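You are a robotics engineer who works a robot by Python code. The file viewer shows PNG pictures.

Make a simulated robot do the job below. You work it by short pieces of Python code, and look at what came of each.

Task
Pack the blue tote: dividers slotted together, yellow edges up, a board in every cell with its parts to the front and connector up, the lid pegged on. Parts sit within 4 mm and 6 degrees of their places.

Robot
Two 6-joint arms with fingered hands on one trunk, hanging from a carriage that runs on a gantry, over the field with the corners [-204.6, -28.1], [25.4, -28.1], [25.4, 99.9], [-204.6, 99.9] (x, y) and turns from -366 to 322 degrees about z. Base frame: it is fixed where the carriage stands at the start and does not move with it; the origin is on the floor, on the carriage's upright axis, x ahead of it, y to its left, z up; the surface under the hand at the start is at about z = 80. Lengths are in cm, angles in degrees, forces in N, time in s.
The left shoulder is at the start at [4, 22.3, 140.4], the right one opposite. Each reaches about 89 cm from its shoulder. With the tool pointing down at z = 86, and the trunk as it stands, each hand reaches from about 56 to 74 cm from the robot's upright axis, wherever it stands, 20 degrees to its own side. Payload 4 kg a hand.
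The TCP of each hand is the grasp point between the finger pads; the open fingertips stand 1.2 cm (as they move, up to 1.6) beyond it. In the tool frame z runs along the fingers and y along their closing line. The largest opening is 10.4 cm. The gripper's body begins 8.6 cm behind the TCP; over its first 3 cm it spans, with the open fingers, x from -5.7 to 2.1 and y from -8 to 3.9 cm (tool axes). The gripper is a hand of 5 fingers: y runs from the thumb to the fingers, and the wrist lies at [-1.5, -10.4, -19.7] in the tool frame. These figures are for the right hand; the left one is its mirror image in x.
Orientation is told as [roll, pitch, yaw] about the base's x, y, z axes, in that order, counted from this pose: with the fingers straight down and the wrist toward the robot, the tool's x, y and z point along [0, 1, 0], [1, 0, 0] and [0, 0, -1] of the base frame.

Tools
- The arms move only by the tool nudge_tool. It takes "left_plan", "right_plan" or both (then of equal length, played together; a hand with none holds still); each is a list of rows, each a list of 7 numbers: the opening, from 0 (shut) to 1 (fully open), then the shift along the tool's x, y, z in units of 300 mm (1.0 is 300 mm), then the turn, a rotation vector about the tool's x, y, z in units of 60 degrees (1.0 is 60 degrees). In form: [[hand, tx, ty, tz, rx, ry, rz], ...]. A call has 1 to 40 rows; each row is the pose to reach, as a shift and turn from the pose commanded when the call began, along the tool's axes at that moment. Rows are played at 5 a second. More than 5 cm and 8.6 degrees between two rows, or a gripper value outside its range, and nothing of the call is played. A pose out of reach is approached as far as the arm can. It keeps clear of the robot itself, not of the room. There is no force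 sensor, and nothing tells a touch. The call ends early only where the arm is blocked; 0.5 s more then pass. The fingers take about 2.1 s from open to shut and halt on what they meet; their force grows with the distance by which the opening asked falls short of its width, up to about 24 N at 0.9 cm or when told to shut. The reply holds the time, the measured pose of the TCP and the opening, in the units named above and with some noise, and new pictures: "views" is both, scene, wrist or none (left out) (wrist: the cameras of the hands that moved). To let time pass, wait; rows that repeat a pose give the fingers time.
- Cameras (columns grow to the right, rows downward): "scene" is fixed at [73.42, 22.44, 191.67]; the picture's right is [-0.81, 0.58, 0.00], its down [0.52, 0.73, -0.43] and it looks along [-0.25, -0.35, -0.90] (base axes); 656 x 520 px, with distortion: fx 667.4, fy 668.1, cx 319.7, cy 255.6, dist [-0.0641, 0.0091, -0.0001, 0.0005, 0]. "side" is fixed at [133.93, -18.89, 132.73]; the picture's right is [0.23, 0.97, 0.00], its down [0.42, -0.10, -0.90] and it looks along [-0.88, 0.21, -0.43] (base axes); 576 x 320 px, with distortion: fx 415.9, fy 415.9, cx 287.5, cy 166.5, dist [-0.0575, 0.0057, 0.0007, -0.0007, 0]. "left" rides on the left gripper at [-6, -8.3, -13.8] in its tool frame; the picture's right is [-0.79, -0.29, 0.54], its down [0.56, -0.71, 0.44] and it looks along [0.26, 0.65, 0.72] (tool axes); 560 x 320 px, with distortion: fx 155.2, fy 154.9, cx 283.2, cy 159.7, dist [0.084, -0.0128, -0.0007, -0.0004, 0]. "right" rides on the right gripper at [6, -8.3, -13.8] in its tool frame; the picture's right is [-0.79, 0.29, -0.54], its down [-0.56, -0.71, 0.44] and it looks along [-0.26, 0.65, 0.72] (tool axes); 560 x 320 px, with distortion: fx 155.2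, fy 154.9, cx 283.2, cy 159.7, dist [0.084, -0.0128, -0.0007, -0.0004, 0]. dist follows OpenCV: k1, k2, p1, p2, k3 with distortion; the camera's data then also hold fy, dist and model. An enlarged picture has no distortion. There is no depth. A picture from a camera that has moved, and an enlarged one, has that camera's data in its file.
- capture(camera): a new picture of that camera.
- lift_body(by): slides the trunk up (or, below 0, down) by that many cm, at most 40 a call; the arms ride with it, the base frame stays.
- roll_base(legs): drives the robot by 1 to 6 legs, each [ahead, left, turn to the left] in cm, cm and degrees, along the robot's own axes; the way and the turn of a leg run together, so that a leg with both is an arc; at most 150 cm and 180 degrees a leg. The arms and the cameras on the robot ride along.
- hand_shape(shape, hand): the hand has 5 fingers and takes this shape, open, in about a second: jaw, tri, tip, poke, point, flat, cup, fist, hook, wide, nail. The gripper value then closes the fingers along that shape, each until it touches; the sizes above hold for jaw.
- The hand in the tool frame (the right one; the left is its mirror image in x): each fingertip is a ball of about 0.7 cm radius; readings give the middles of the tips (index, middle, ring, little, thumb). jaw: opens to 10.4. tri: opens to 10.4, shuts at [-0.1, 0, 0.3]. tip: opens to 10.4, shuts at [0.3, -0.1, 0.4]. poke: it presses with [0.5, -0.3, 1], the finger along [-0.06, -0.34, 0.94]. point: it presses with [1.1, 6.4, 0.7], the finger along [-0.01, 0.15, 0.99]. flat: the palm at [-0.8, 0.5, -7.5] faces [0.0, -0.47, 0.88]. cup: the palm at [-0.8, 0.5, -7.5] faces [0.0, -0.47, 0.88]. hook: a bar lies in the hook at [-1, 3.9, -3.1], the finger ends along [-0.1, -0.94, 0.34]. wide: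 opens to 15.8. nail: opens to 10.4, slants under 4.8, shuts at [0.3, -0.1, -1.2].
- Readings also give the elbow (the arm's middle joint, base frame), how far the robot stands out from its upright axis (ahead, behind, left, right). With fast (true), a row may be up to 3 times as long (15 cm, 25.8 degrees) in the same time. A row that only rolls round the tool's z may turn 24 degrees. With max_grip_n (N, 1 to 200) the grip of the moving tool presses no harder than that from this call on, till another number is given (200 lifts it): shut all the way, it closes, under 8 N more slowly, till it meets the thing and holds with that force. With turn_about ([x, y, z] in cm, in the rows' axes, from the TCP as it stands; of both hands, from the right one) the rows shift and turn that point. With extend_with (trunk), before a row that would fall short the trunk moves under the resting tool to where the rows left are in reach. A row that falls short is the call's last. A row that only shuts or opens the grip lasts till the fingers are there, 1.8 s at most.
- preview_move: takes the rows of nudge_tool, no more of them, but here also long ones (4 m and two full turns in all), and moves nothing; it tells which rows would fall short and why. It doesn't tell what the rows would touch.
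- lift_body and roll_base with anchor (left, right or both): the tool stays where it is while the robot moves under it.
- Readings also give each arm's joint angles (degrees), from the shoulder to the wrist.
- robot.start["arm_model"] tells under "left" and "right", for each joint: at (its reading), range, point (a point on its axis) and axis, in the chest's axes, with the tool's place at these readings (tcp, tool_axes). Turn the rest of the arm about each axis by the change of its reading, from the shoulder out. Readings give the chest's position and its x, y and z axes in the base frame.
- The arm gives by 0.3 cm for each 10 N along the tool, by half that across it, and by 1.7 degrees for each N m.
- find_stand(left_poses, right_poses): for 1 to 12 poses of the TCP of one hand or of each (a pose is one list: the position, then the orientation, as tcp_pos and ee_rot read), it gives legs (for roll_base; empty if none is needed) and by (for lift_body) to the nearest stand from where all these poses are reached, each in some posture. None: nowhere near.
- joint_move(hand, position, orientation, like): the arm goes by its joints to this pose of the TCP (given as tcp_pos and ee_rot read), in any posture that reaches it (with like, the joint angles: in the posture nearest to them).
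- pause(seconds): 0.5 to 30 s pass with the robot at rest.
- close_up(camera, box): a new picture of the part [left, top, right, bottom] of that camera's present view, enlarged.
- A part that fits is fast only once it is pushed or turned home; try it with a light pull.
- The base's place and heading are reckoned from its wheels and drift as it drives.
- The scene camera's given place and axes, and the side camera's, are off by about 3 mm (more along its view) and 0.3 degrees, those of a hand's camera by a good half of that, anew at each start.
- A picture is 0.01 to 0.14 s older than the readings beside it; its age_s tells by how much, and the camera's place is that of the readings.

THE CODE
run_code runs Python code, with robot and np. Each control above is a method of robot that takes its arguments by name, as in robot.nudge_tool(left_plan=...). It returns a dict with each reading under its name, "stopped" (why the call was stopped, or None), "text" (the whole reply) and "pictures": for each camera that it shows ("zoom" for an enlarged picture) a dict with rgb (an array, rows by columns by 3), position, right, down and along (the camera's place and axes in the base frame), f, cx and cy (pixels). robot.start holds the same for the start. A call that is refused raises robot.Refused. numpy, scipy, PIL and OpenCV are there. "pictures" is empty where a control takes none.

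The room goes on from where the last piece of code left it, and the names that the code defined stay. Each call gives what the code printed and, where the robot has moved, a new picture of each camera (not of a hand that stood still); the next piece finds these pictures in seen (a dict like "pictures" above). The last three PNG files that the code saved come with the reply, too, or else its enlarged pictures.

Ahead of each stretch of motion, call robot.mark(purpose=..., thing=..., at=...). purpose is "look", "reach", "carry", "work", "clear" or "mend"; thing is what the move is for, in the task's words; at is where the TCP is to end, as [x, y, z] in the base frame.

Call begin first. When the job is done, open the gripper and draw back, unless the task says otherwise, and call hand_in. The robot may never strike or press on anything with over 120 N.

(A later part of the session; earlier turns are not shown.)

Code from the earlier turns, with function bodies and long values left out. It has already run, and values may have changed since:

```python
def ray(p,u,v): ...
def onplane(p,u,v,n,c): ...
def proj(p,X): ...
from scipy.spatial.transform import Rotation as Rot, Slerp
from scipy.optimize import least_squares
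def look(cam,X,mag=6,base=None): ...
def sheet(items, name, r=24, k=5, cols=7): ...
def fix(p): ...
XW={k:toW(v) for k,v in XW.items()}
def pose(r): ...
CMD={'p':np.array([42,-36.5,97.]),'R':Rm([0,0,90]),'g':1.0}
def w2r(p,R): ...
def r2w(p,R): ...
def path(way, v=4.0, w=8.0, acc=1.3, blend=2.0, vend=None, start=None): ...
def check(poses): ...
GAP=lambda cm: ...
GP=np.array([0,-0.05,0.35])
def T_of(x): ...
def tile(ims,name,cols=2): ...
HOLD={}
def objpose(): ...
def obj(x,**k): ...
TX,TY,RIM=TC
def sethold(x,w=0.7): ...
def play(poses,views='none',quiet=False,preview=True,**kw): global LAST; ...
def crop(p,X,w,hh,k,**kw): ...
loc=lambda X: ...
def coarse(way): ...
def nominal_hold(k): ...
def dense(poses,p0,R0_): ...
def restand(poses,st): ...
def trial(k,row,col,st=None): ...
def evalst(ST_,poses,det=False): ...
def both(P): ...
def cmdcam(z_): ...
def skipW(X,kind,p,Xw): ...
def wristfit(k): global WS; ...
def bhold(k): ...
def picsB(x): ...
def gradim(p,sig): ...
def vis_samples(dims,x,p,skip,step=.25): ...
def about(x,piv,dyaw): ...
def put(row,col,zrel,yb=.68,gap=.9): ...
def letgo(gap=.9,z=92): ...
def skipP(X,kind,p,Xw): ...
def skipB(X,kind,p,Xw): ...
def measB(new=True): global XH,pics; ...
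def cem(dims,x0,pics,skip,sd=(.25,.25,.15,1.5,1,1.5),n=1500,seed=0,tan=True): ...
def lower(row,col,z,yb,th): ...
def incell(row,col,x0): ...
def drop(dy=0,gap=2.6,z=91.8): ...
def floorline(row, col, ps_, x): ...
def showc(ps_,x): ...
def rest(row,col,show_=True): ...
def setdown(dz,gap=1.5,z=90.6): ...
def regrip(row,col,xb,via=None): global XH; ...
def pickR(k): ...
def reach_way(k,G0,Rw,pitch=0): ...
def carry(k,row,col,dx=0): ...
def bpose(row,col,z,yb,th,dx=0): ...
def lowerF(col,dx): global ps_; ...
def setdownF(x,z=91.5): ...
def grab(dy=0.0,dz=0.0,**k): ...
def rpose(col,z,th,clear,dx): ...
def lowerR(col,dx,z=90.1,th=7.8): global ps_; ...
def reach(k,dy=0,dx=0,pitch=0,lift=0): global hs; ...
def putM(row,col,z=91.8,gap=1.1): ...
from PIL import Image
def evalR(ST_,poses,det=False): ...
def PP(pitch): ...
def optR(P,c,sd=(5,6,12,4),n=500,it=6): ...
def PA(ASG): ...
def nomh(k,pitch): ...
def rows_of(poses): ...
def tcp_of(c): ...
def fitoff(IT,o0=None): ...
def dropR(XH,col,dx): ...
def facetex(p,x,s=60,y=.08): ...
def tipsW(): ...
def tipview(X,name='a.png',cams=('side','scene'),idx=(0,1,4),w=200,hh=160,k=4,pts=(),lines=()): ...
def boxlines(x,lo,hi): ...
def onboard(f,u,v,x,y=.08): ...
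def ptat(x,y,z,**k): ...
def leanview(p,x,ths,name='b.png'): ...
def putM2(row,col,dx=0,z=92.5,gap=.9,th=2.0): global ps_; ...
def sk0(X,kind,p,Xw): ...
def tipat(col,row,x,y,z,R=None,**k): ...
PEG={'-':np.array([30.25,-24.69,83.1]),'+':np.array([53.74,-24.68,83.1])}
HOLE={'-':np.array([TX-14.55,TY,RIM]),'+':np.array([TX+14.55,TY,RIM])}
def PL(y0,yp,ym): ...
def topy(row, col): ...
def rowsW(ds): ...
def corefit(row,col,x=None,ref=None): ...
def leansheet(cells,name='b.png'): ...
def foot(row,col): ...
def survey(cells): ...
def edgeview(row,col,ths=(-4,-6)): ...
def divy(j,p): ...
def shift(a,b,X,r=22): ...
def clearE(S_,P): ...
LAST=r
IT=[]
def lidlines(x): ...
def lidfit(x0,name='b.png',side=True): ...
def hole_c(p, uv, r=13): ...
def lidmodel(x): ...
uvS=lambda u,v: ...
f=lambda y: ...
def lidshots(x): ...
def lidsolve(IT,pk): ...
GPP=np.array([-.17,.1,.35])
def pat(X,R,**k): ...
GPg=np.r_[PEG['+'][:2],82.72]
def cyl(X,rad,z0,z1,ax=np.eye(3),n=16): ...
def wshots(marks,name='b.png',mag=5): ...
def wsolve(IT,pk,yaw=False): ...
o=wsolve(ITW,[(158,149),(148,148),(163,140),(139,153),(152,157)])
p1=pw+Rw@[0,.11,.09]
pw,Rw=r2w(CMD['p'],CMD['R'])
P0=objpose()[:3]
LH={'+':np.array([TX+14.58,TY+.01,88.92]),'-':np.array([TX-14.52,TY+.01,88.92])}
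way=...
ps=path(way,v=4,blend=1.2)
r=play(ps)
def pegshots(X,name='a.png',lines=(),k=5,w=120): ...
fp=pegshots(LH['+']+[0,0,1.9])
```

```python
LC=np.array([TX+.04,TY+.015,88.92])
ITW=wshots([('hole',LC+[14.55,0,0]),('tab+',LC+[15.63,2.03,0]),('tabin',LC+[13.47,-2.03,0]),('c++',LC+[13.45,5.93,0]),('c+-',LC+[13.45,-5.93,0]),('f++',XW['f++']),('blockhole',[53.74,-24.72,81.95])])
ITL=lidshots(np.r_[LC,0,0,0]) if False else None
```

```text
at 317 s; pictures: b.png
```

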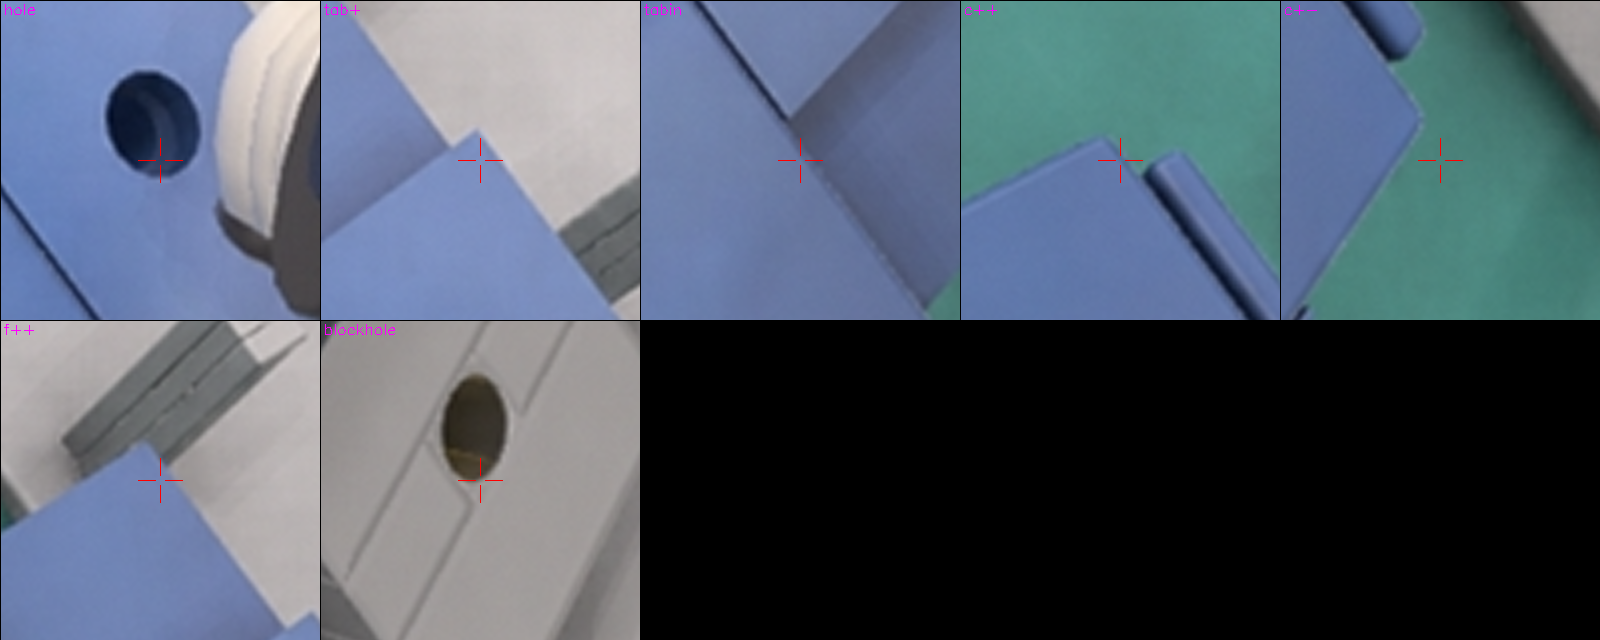

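```python
o=wsolve(ITW,[(153,124),(158,129),(148,119),(145,136),(144,120),(142,118),(155,107)])
def wfix(p,o):
    pw,Rw=r2w(CMD['p'],CMD['R']);Rr=Rot.from_rotvec(np.radians(o[3:])).as_matrix();q=dict(p);q['position']=pw+o[:3]+Rr@(p['position']-pw)
    for a in('right','down','along'): q[a]=Rr@p[a]
    return q
def sdf_head(P_,r=.7,hh=1.2,rr=.1):
    d=np.stack([np.hypot(P_[...,0],P_[...,1])-(r-rr),np.abs(P_[...,2]+hh/2)-(hh/2-rr)],-1);return np.minimum(d.max(-1),0)+np.linalg.norm(np.maximum(d,0),axis=-1)-rr
def sdf_shaft(P_,r=.21): return np.hypot(P_[...,0],P_[...,1])-r
def raymin(obs,x,sdf):
    t,R=T_of(np.r_[x[:5],0]);o_,d=ray(*obs);d=d/np.linalg.norm(d);s0=(t-o_)@d;ss=s0+np.arange(-2.5,3.5,.004);return sdf((o_+ss[:,None]*d-t)@R).min()
def pegfit(head,shaft,tip,rim,x0,L0=1.45,sL=.3):
    def f(x):
        t,R=T_of(np.r_[x[:5],0]);res=[raymin(ob,x,sdf_head) for ob in head]+[raymin(ob,x,sdf_shaft) for ob in shaft]
        for ob in tip:
            o_,d=ray(*ob);d=d/np.linalg.norm(d);v=t+R@[0,0,-1.2-x[5]]-o_;res+=list(v-d*(v@d))
        for ob in rim:
            n=R[:,2];P_=R.T@(onplane(*ob,n,n@t-.03)-t);res.append(.6*(np.hypot(*P_[:2])-.67))
        return np.r_[np.array(res)/.015,(x[5]-L0)/sL,x[3:5]/10]
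    s=least_squares(f,np.r_[x0[:5],L0],x_scale=[.1,.1,.1,2,2,.1],diff_step=None,jac='3-point');x=s.x;C=np.linalg.inv(s.jac.T@s.jac);t,R=T_of(np.r_[x[:5],0])
    print('top',x[:3],'tilt',x[3:5],'L',x[5].round(2),'sd',np.sqrt(np.diag(C)),'\ntip',t+R@[0,0,-1.2-x[5]],'res',s.fun[:-3].round(1));return x
def W_(f,o,u,v): p,a,b=f(u,v);return (wfix(p,o),a,b)
head=[W_(fp[2],o,u-1200,v) for u,v in[(1640,197),(1690,225),(1716,275),(1718,310),(1600,205),(1550,233),(1520,252),(1495,275),(1484,300)]]
head+=[fp[0](u,v) for u,v in[(163,185),(180,155),(210,137),(238,131),(166,215)]]+[fp[1](u-600,v) for u,v in[(952,197),(968,215),(978,255),(987,290),(988,330)]]
shaft=[fp[0](u,v) for u,v in[(261,436),(319,428),(315,404)]];tip=[fp[0](291,462)];rim=[W_(fp[2],o,u-1200,v) for u,v in[(1572,265),(1583,300)]]
xp=pegfit(head,shaft,tip,rim,objpose());print(objpose())
def peglines(x):
    t,R=T_of(np.r_[x[:5],0]);return cyl(t,.7,-.1,-1.2,R)+cyl(t,.21,-1.2,-1.2-x[5]+.25,R,8)+[(t,t+R@[0,0,-1.2-x[5]])]
ps3=[fp[0](0,0)[0],fp[1](0,0)[0],wfix(fp[2](0,0)[0],o)];X=LH['+']+[0,0,1.9]
tile([crop(p,X,*((120,150) if i<2 else (200,250)),5 if i<2 else 3,lines=peglines(xp))[0] for i,p in enumerate(ps3)],'a.png',3)
```

```text
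hand actual - commanded [-0.06 -0.2  -0.01 -0.05  0.26 -0.24] res [-1.09  0.12 -2.34 -0.51  0.14  0.57  0.71 -1.91  1.   -0.9   1.68  2.52 -0.22  0.32]
top [ 56.73 -12.41  92.59] tilt [2.13 2.67] L 1.21 sd [0.01 0.01 0.01 0.3  0.73 0.02] 
tip [ 56.61 -12.32  90.18] res [ 0.5  1.4 -0.2 -2.2 -1.2 -0.4 -0.9 -0.2  0.9  0.2  0.9  0.9 -0.3 -0.4 -2.1  0.9  0.1 -0.3 -0.5 -0.9  0.4 -0.3  0.   0.4 -0.   1.3 -0.4]
[ 56.56 -12.18  92.5    0.     0.     0.  ]
at 317 s; pictures: a.png
```

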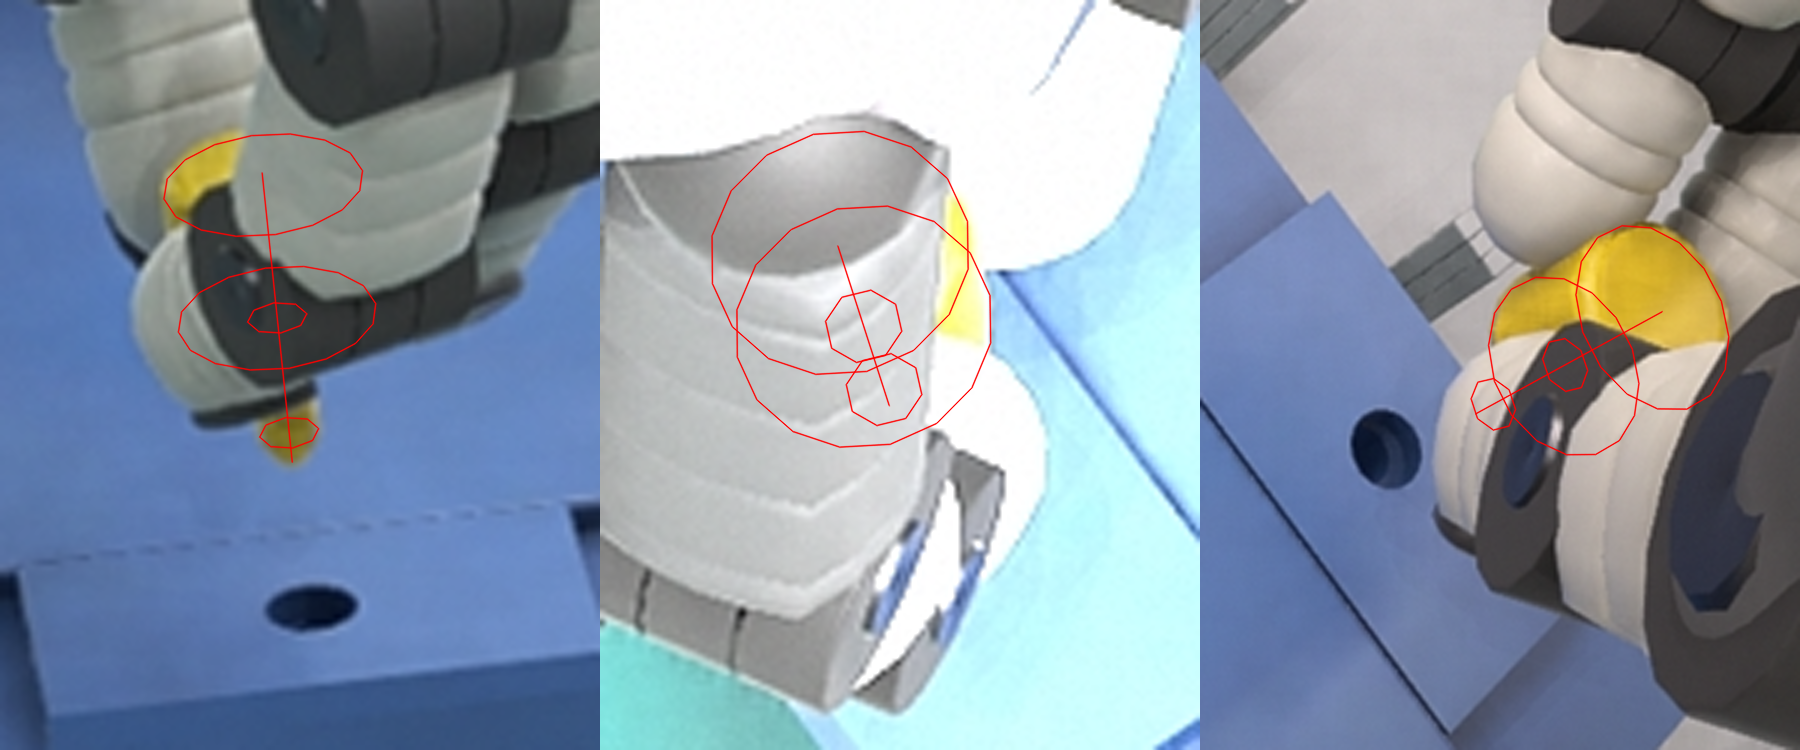

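```python
import inspect
sethold(np.r_[xp[:5],0],w=0)
print(objpose(),HOLD, GP,GPP, CMD['g']*10.4, LAST['right_finger_gap'])
print(tipsW())
print(HOLE,LH)
d=obj([56.545,-12.185,90.12]);print(d)
print([ (d['p']+d['R']@np.array(t)).round(2) for t in LAST['right_fingertips']])
print(pose(LAST)[0]-CMD['p'])
X=np.array([56.65,-12.3,90.8])
pegshots(X,lines=peglines(xp)+cyl(LH['+'],.34,0,0))
```

```text
[ 56.73 -12.41  92.59   2.13   2.67   0.  ] {'t': array([-0.45,  0.21, -0.08]), 'R': array([[-0.42,  0.91, -0.05],
       [ 0.9 ,  0.42,  0.09],
       [ 0.1 , -0.01, -0.99]])} [ 0.   -0.05  0.35] [-0.17  0.1   0.35] 0.0 0.97
[[ 57.25 -10.93  92.39]
 [ 57.86 -12.41  92.14]
 [ 56.77 -14.83  99.08]
 [ 57.19 -16.4   99.47]
 [ 55.76 -12.36  92.17]]
{'-': array([ 27.43, -12.19,  88.63]), '+': array([ 56.53, -12.19,  88.63])} {'+': array([ 56.56, -12.18,  88.92]), '-': array([ 27.46, -12.18,  88.92])}
{'p': array([ 56.18, -11.87,  90.  ]), 'R': array([[-0.42,  0.9 ,  0.1 ],
       [ 0.91,  0.42, -0.01],
       [-0.05,  0.09, -0.99]])}
[array([ 57.08, -10.71,  89.89]), array([ 57.69, -12.2 ,  89.73]), array([ 56.28, -14.36,  96.69]), array([ 56.68, -15.92,  97.16]), array([ 55.6 , -12.15,  89.66])]
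[-0.04 -0.26 -0.13]
at 317 s; pictures: a.png
```

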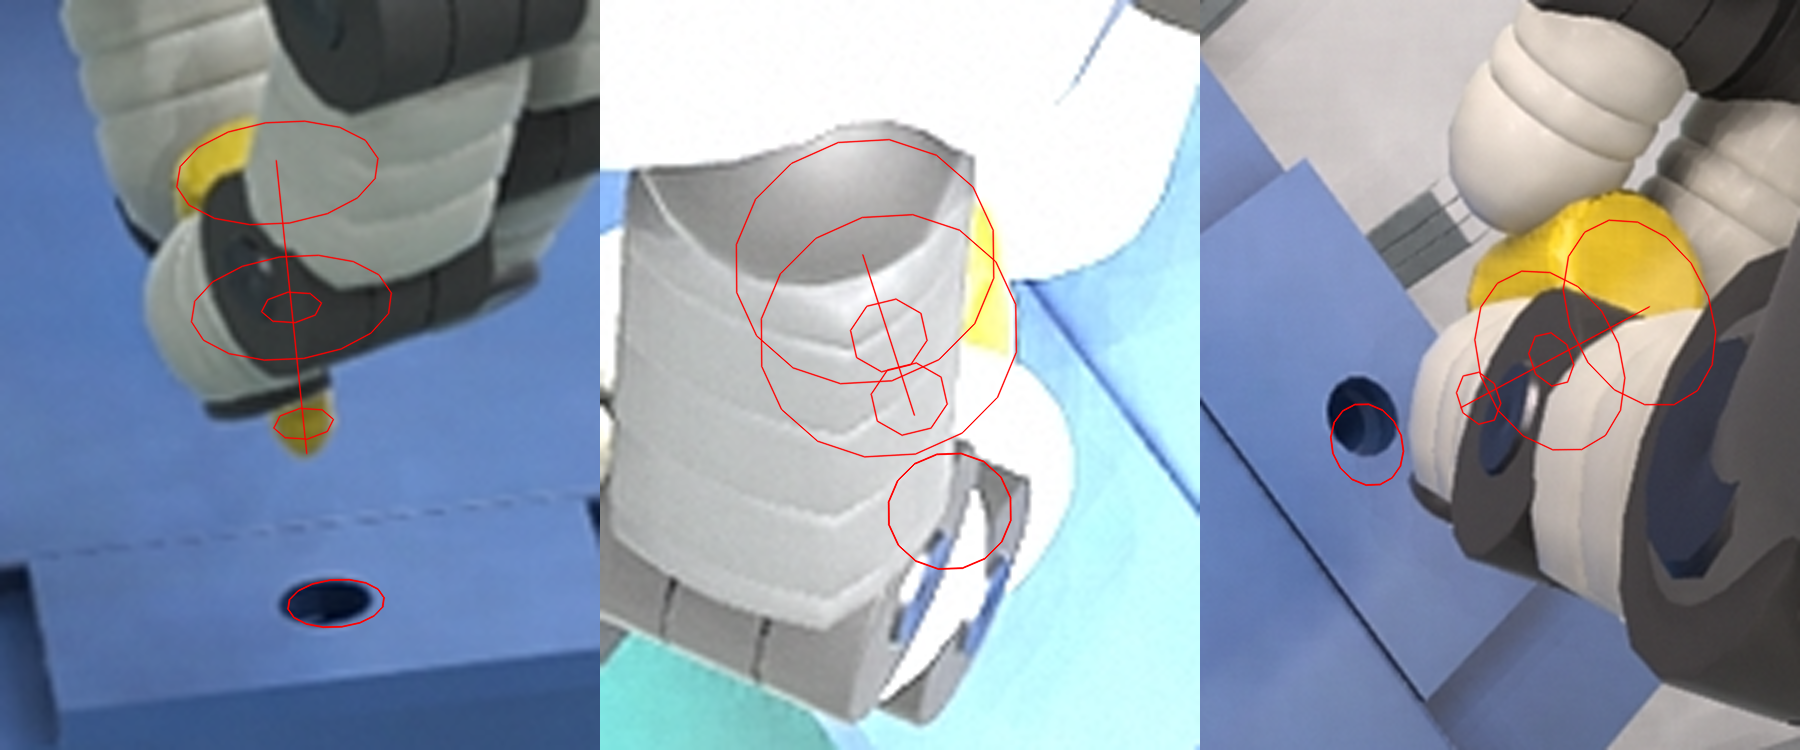

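```python
tgt=np.array([56.54,-12.23,91.55])
d=obj(tgt);robot.mark(purpose='carry',thing='peg',at=[float(v) for v in w2r(obj([56.54,-12.23,90.12])['p'],d['R'])[0]])
ps=path([d],v=.6,w=2);print(len(ps))
play(ps,max_grip_n=12)
X=np.array([56.55,-12.2,89.9])
pegshots(X,lines=peglines(objpose().tolist()[:5]+[1.21] and np.r_[objpose()[:5],1.21])+cyl(LH['+'],.34,0,0))
```

```text
2
t 318.0 rows 2 W [ 56.05 -12.26  91.27] err [-0.12 -0.35 -0.16] [-0.34  0.19 -0.18] gap 0.98 q [  8.  -2.  78.  24. -52. -46.]
at 318 s; pictures: scene, right, side, a.png
```

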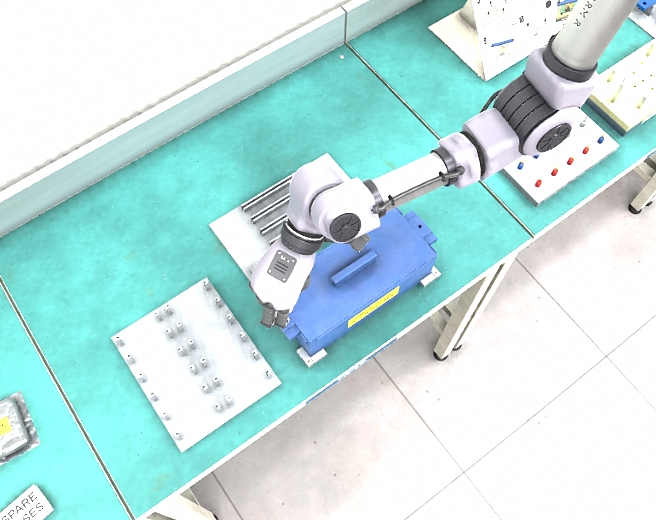

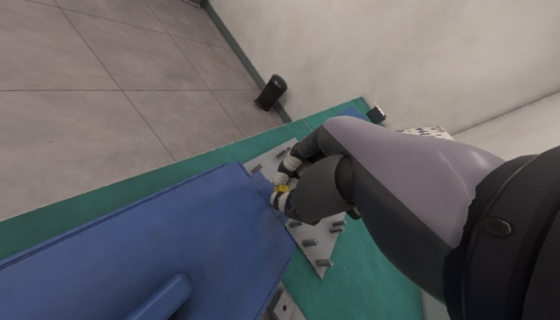

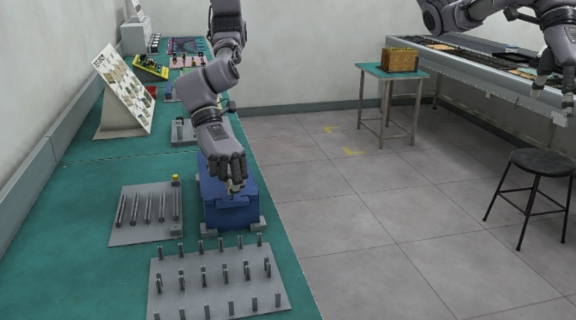

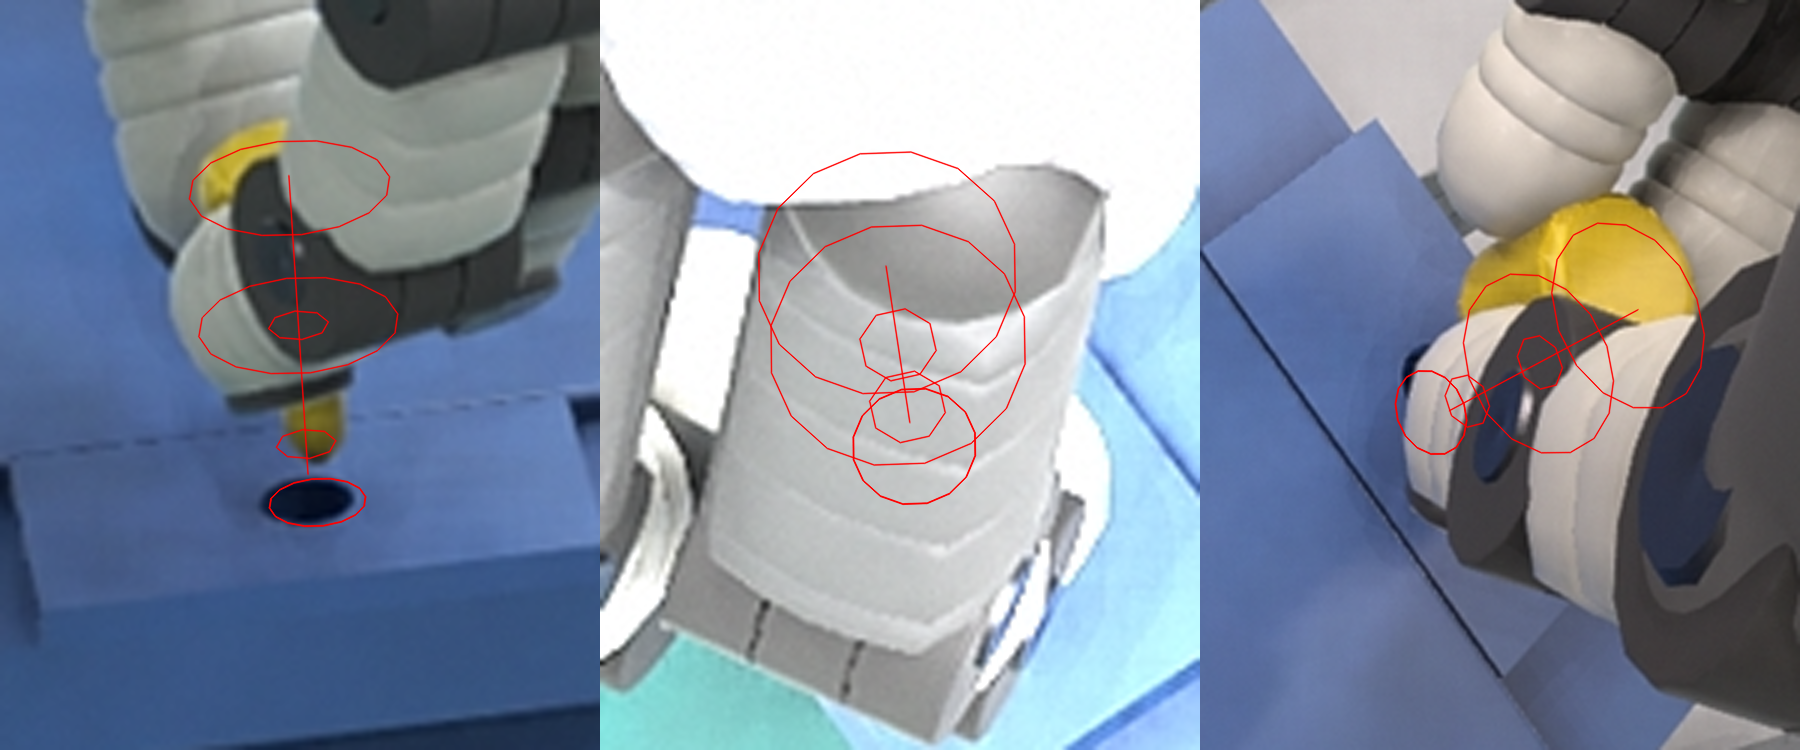

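```python
print([X.round(2).tolist() for p,X,u,v in IT]);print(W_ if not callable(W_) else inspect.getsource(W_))
for n in ['MK','marks','mk']:
    if n in globals(): print(n,globals()[n])
IT0=IT
IT=wshots([(str(i),X) for i,(p,X,u,v) in enumerate(IT0)],'b.png')
sheet([(p,u,v,'old') for (p,X,u,v) in IT0],'a.png',r=40,k=4,cols=min(5,len(IT0)))
```

```text
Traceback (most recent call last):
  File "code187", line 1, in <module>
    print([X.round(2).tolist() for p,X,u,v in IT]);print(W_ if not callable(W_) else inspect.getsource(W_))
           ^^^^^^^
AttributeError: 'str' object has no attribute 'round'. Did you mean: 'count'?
at 318 s; pictures: none, as the robot has not moved
```

```python
ITW0=ITW
ITW=wshots([(str(i),X) for i,(p,X,u,v) in enumerate(ITW0)],'b.png')
sheet([(p,u,v,'old') for (p,X,u,v) in ITW0],'a.png',r=40,k=4,cols=5)
```

```text
at 318 s; pictures: b.png, a.png
```

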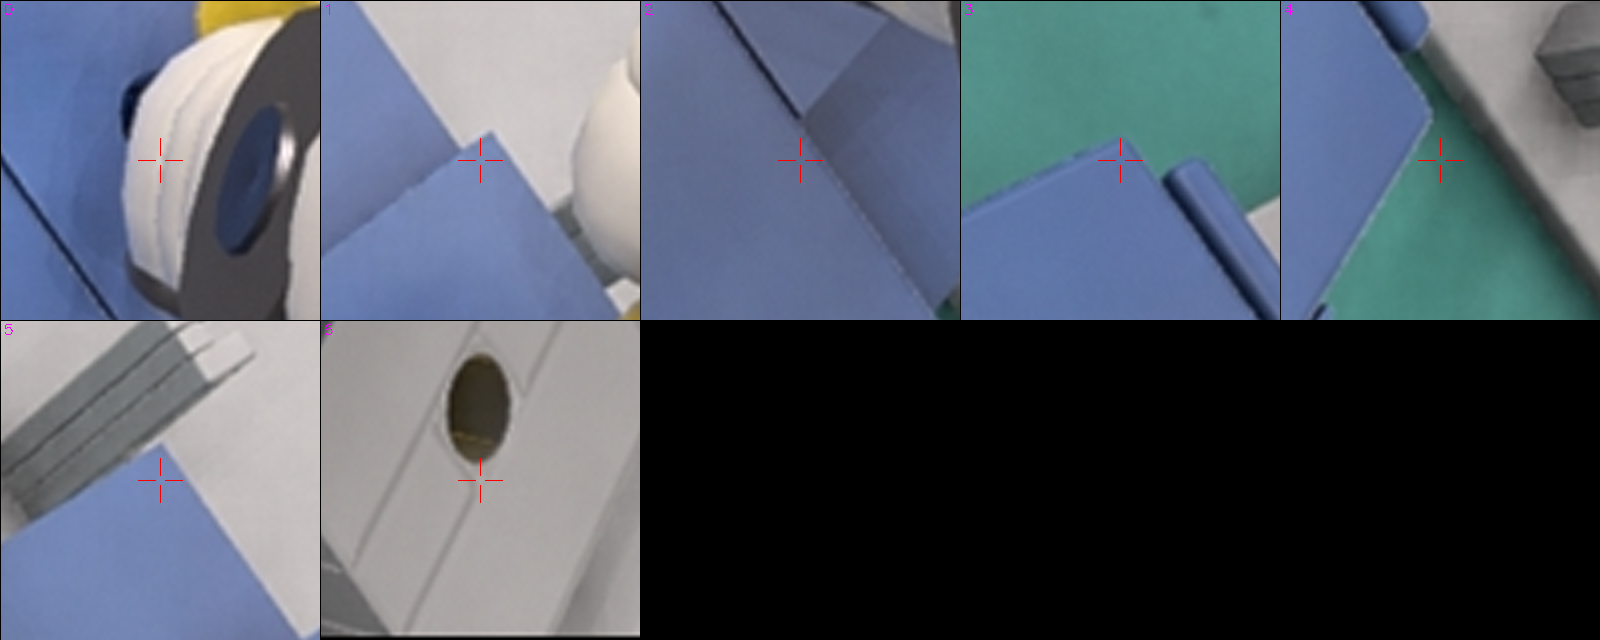

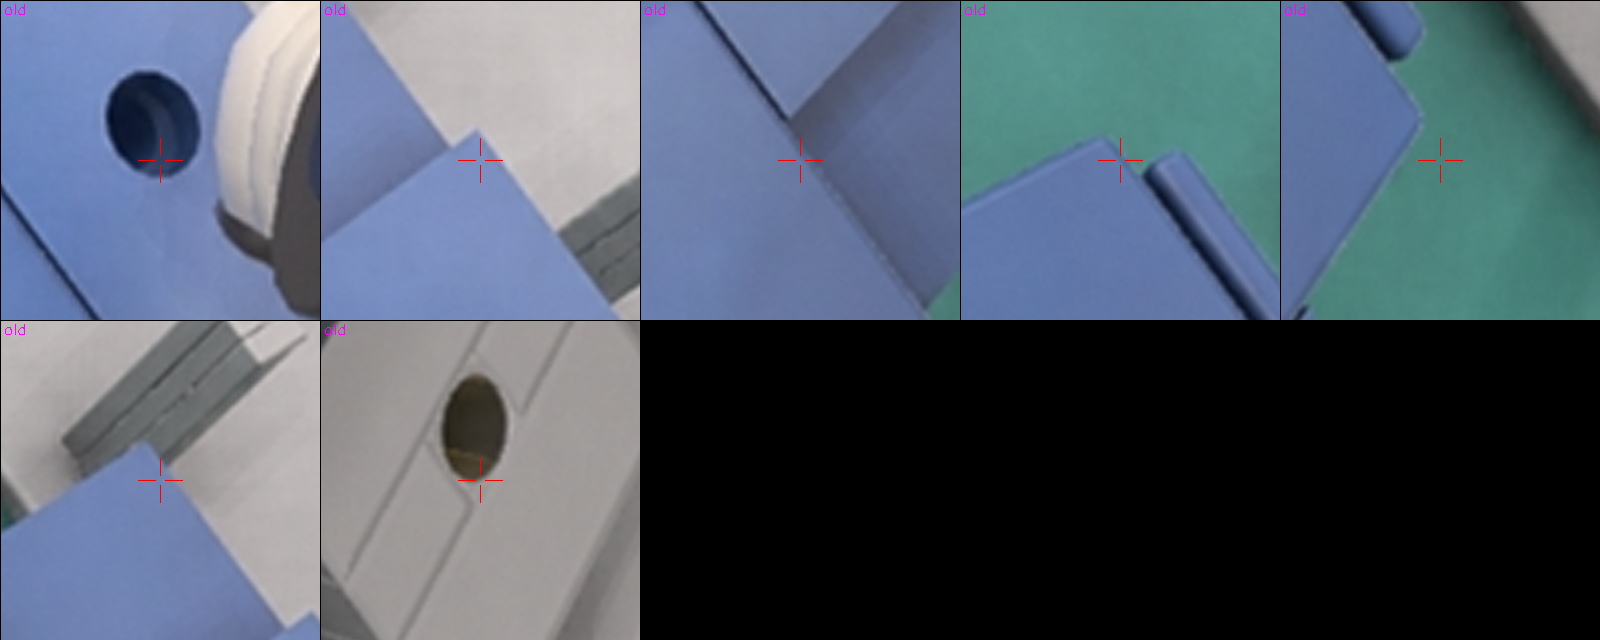

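```python
print('old o',o)
o_old=np.array(o).copy()
o2=wsolve(ITW,[None,(172,131),(163,120),(162,138),(151,118),(161,123),None])
pw,Rw=r2w(CMD['p'],CMD['R'])
x=objpose();print('nominal',x,'est top',x[:3]+o2[:3]-o_old[:3])
pS=fix(look('side',[56.55,-12.2,89.2],6))
im,f=crop(pS,[56.55,-12.2,89.2],70,70,12);Image.fromarray(im).save('a.png')
print(proj(pS,np.array([56.55,-12.2,89.2])),pS['position'],pS['right'],pS['down'])
```

```text
old o [-0.06 -0.2  -0.01 -0.05  0.26 -0.24]
hand actual - commanded [-0.15 -0.13  0.01 -0.09  0.18 -0.04] res [-2.48 -0.2  -0.72  0.44  1.12 -1.77  1.35 -0.42  0.56  2.12]
nominal [ 56.54 -12.23  91.55  -0.    -0.    -0.  ] est top [ 56.45 -12.16  91.58]
[[282.9  168.11]] [133.71 -18.99 133.1 ] [0.24 0.97 0.  ] [ 0.42 -0.1  -0.9 ]
at 318 s; pictures: a.png
```

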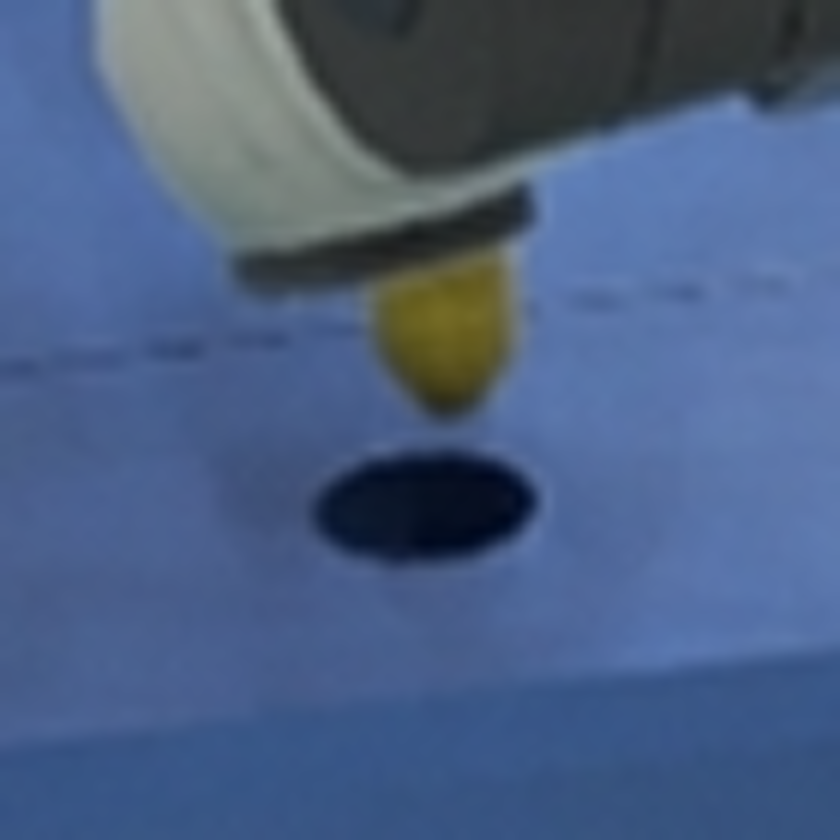

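```python
robot.mark(purpose='work',thing='peg',at=[float(v) for v in w2r(obj([56.63,-12.31,90.12])['p'],CMD['R'])[0]])
play(rowsW([obj([56.63,-12.31,91.42]),obj([56.63,-12.31,91.2]),obj([56.63,-12.31,90.95]),obj([56.63,-12.31,90.7])]),max_grip_n=12)
X=np.array([56.55,-12.2,89.6])
xx=np.r_[56.54,-12.23,90.72,0,0,1.21]
pegshots(X,lines=peglines(xx)+cyl(LH['+'],.34,0,0));print(LAST['right_fingertips'])
ITW=wshots([(str(i),X) for i,(p,X,u,v) in enumerate(ITW0[1:6])],'b.png')
```

```text
t 319.3 rows 4 W [ 56.13 -12.25  90.53] err [-0.13 -0.26 -0.05] [-0.21  0.14 -0.17] gap 0.82 q [  9.  -2.  76.  24. -51. -47.]
[[0.64, 1.24, 0.34], [-0.93, 1.2, 0.42], [-2.66, -0.38, -6.62], [-4.26, -0.64, -7.03], [0.0, -0.79, 0.24]]
at 319 s; pictures: scene, right, side, a.png, b.png
```

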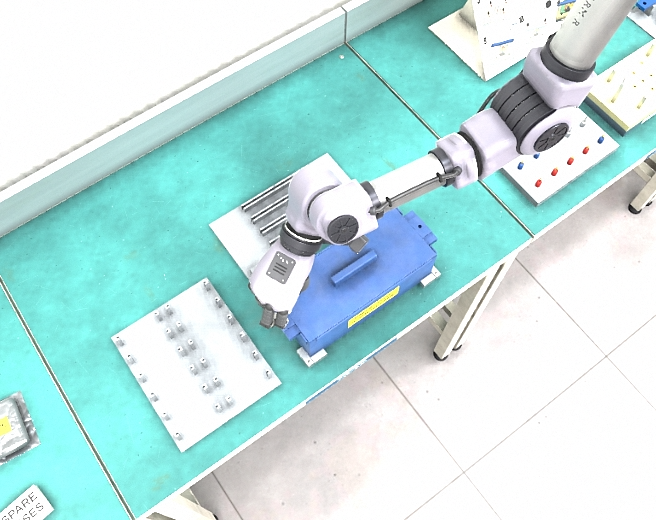

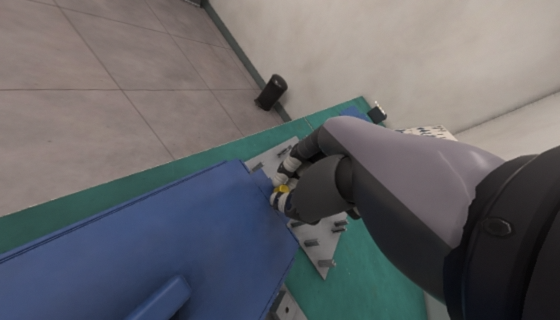

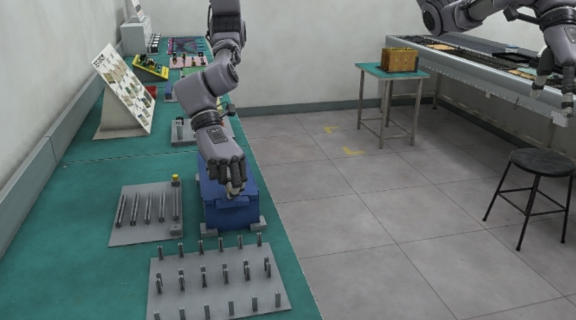

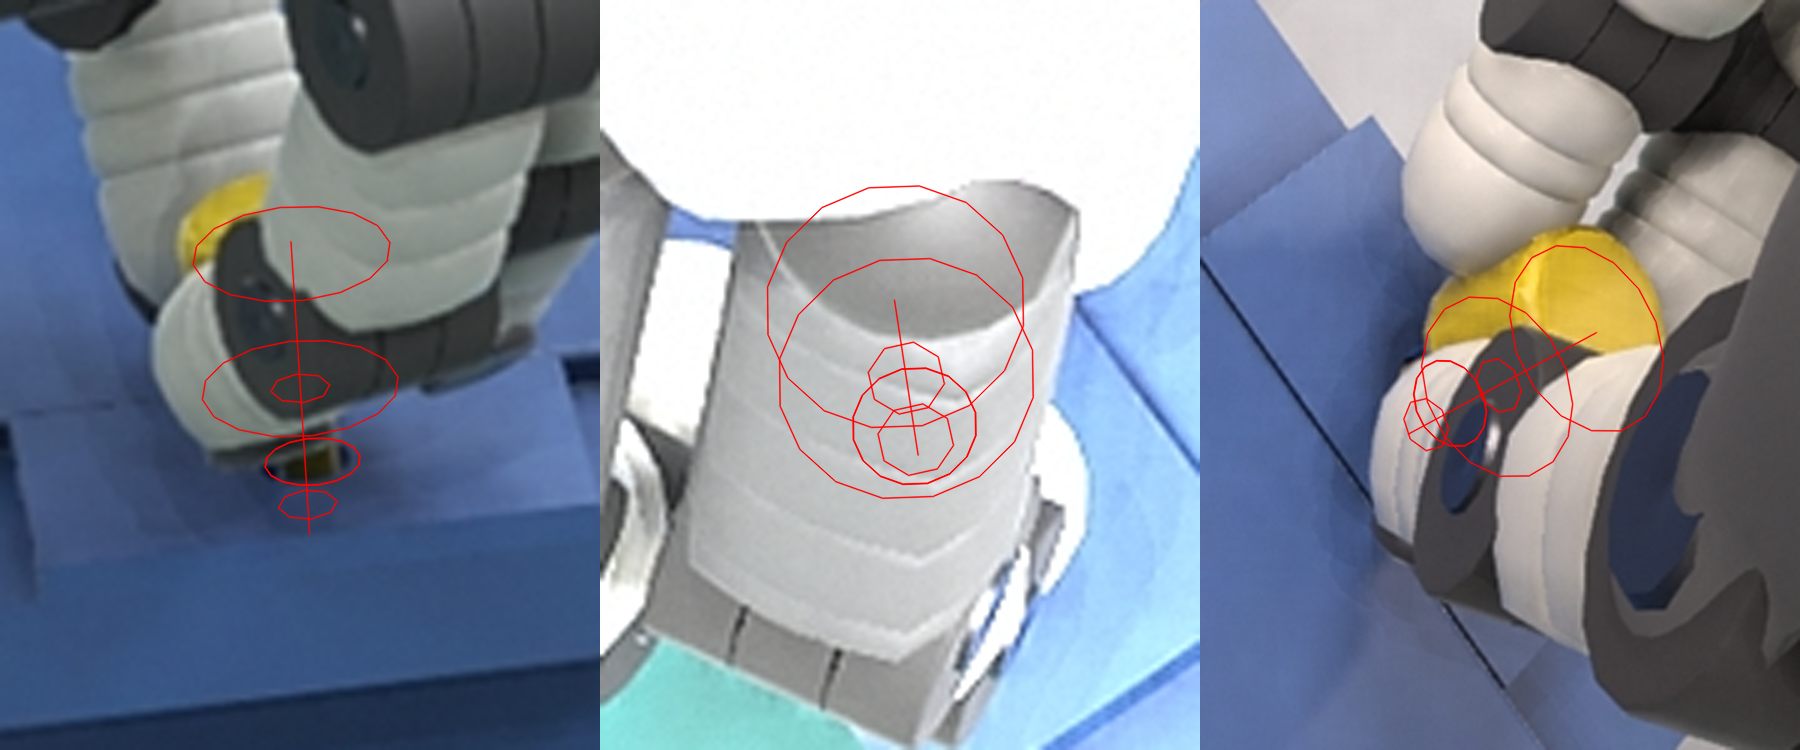

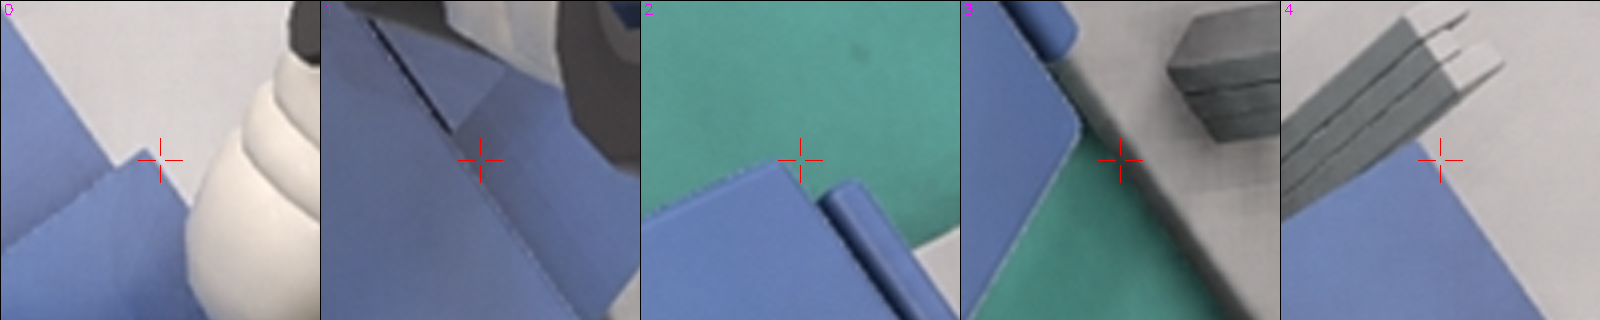

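```python
o3=wsolve(ITW,[(146,148),(133,134),(139,160),(123,127),(136,138)])
x=objpose();print('nominal',x,'est top',x[:3]+o3[:3]-o_old[:3])
```

```text
hand actual - commanded [-0.1  -0.14  0.22 -0.03  0.18 -0.11] res [-2.26 -0.37 -0.23  0.3   0.78 -2.05  0.82 -0.34  0.75  2.68]
nominal [ 56.63 -12.31  90.7   -0.    -0.    -0.  ] est top [ 56.59 -12.25  90.93]
at 319 s; pictures: none, as the robot has not moved
```

```python
play(rowsW([obj([56.61,-12.30,90.5]),obj([56.60,-12.29,90.3]),obj([56.60,-12.29,90.1])]),max_grip_n=12)
X=np.array([56.55,-12.2,89.4])
xx=np.r_[56.54,-12.23,90.12,0,0,1.21]
pegshots(X,lines=peglines(xx)+cyl(LH['+'],.34,0,0));print(LAST['right_fingertips'])
ITW=wshots([(str(i),X) for i,(p,X,u,v) in enumerate(ITW0[1:6])],'b.png')
```

```text
t 320.1 rows 3 W [ 56.24 -12.25  90.17] err [ 0.01 -0.28  0.19] [-0.26  0.01 -0.28] gap 0.83 q [  9.  -2.  75.  25. -50. -47.]
[[0.64, 1.24, 0.34], [-0.93, 1.2, 0.42], [-2.66, -0.38, -6.62], [-4.26, -0.64, -7.03], [0.0, -0.79, 0.24]]
at 320 s; pictures: scene, right, side, a.png, b.png
```

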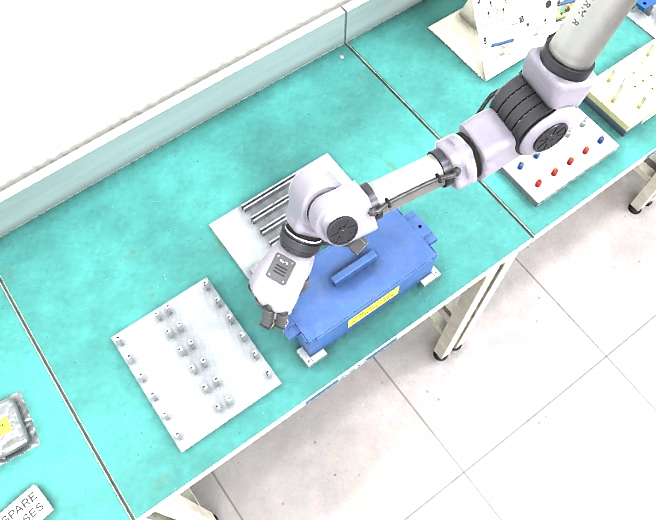

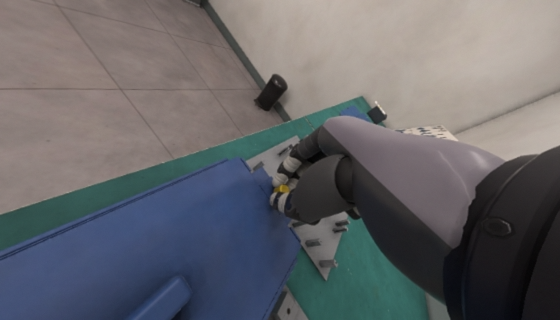

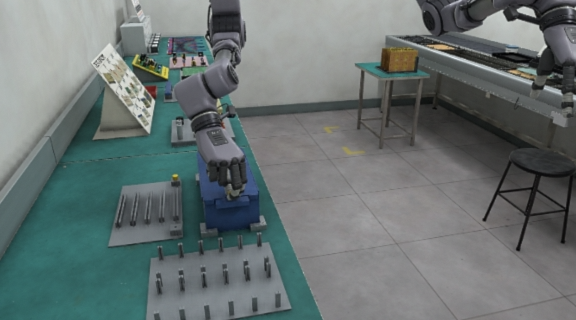

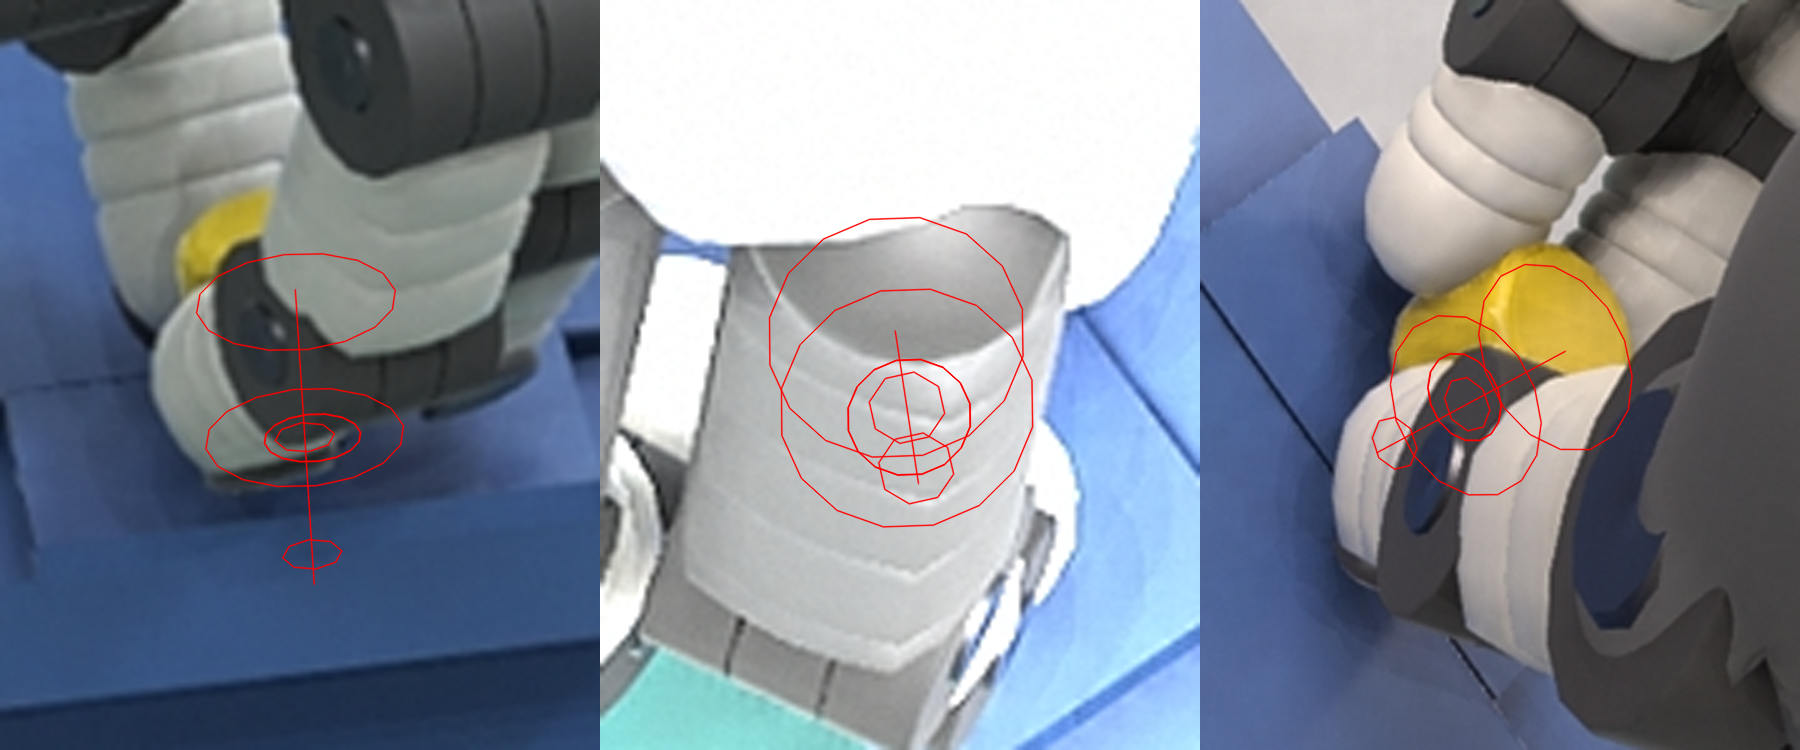

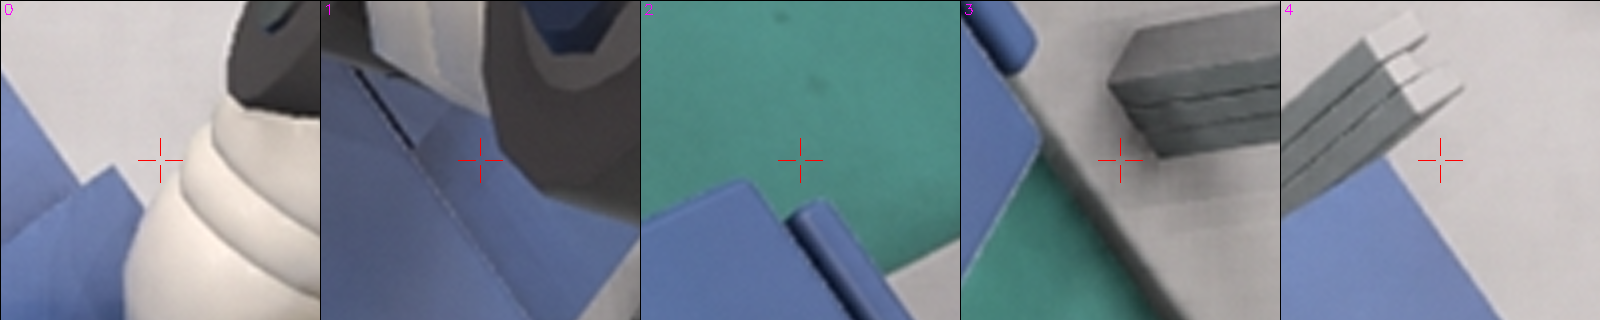

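```python
o4=wsolve(ITW,[(112,165),(95,149),(107,178),(82,138),(103,154)])
x=objpose();print('nominal',x,'est top',x[:3]+o4[:3]-o_old[:3]);print(tipsW()+o4[:3])
X=np.array([56.55,-12.2,89.2])
pS=fix(look('side',X,6));pW=wfix(cmdcam(look('right',[55.9,-12.2,89.2],6)),o4)
tile([crop(pS,X,150,130,6)[0],crop(pW,[55.9,-12.2,89.2],300,260,3)[0]],'a.png',2)
```

```text
hand actual - commanded [-0.01 -0.17  0.43 -0.05  0.16 -0.11] res [-2.06 -0.64 -0.31  0.09  0.51 -1.81  0.76 -0.21  0.99  2.78]
nominal [ 56.6  -12.29  90.1   -0.    -0.    -0.  ] est top [ 56.65 -12.26  90.55]
[[ 57.1  -11.04  90.14]
 [ 57.74 -12.48  90.14]
 [ 56.33 -14.64  97.1 ]
 [ 56.72 -16.2   97.57]
 [ 55.53 -12.48  90.1 ]]
at 320 s; pictures: a.png
```

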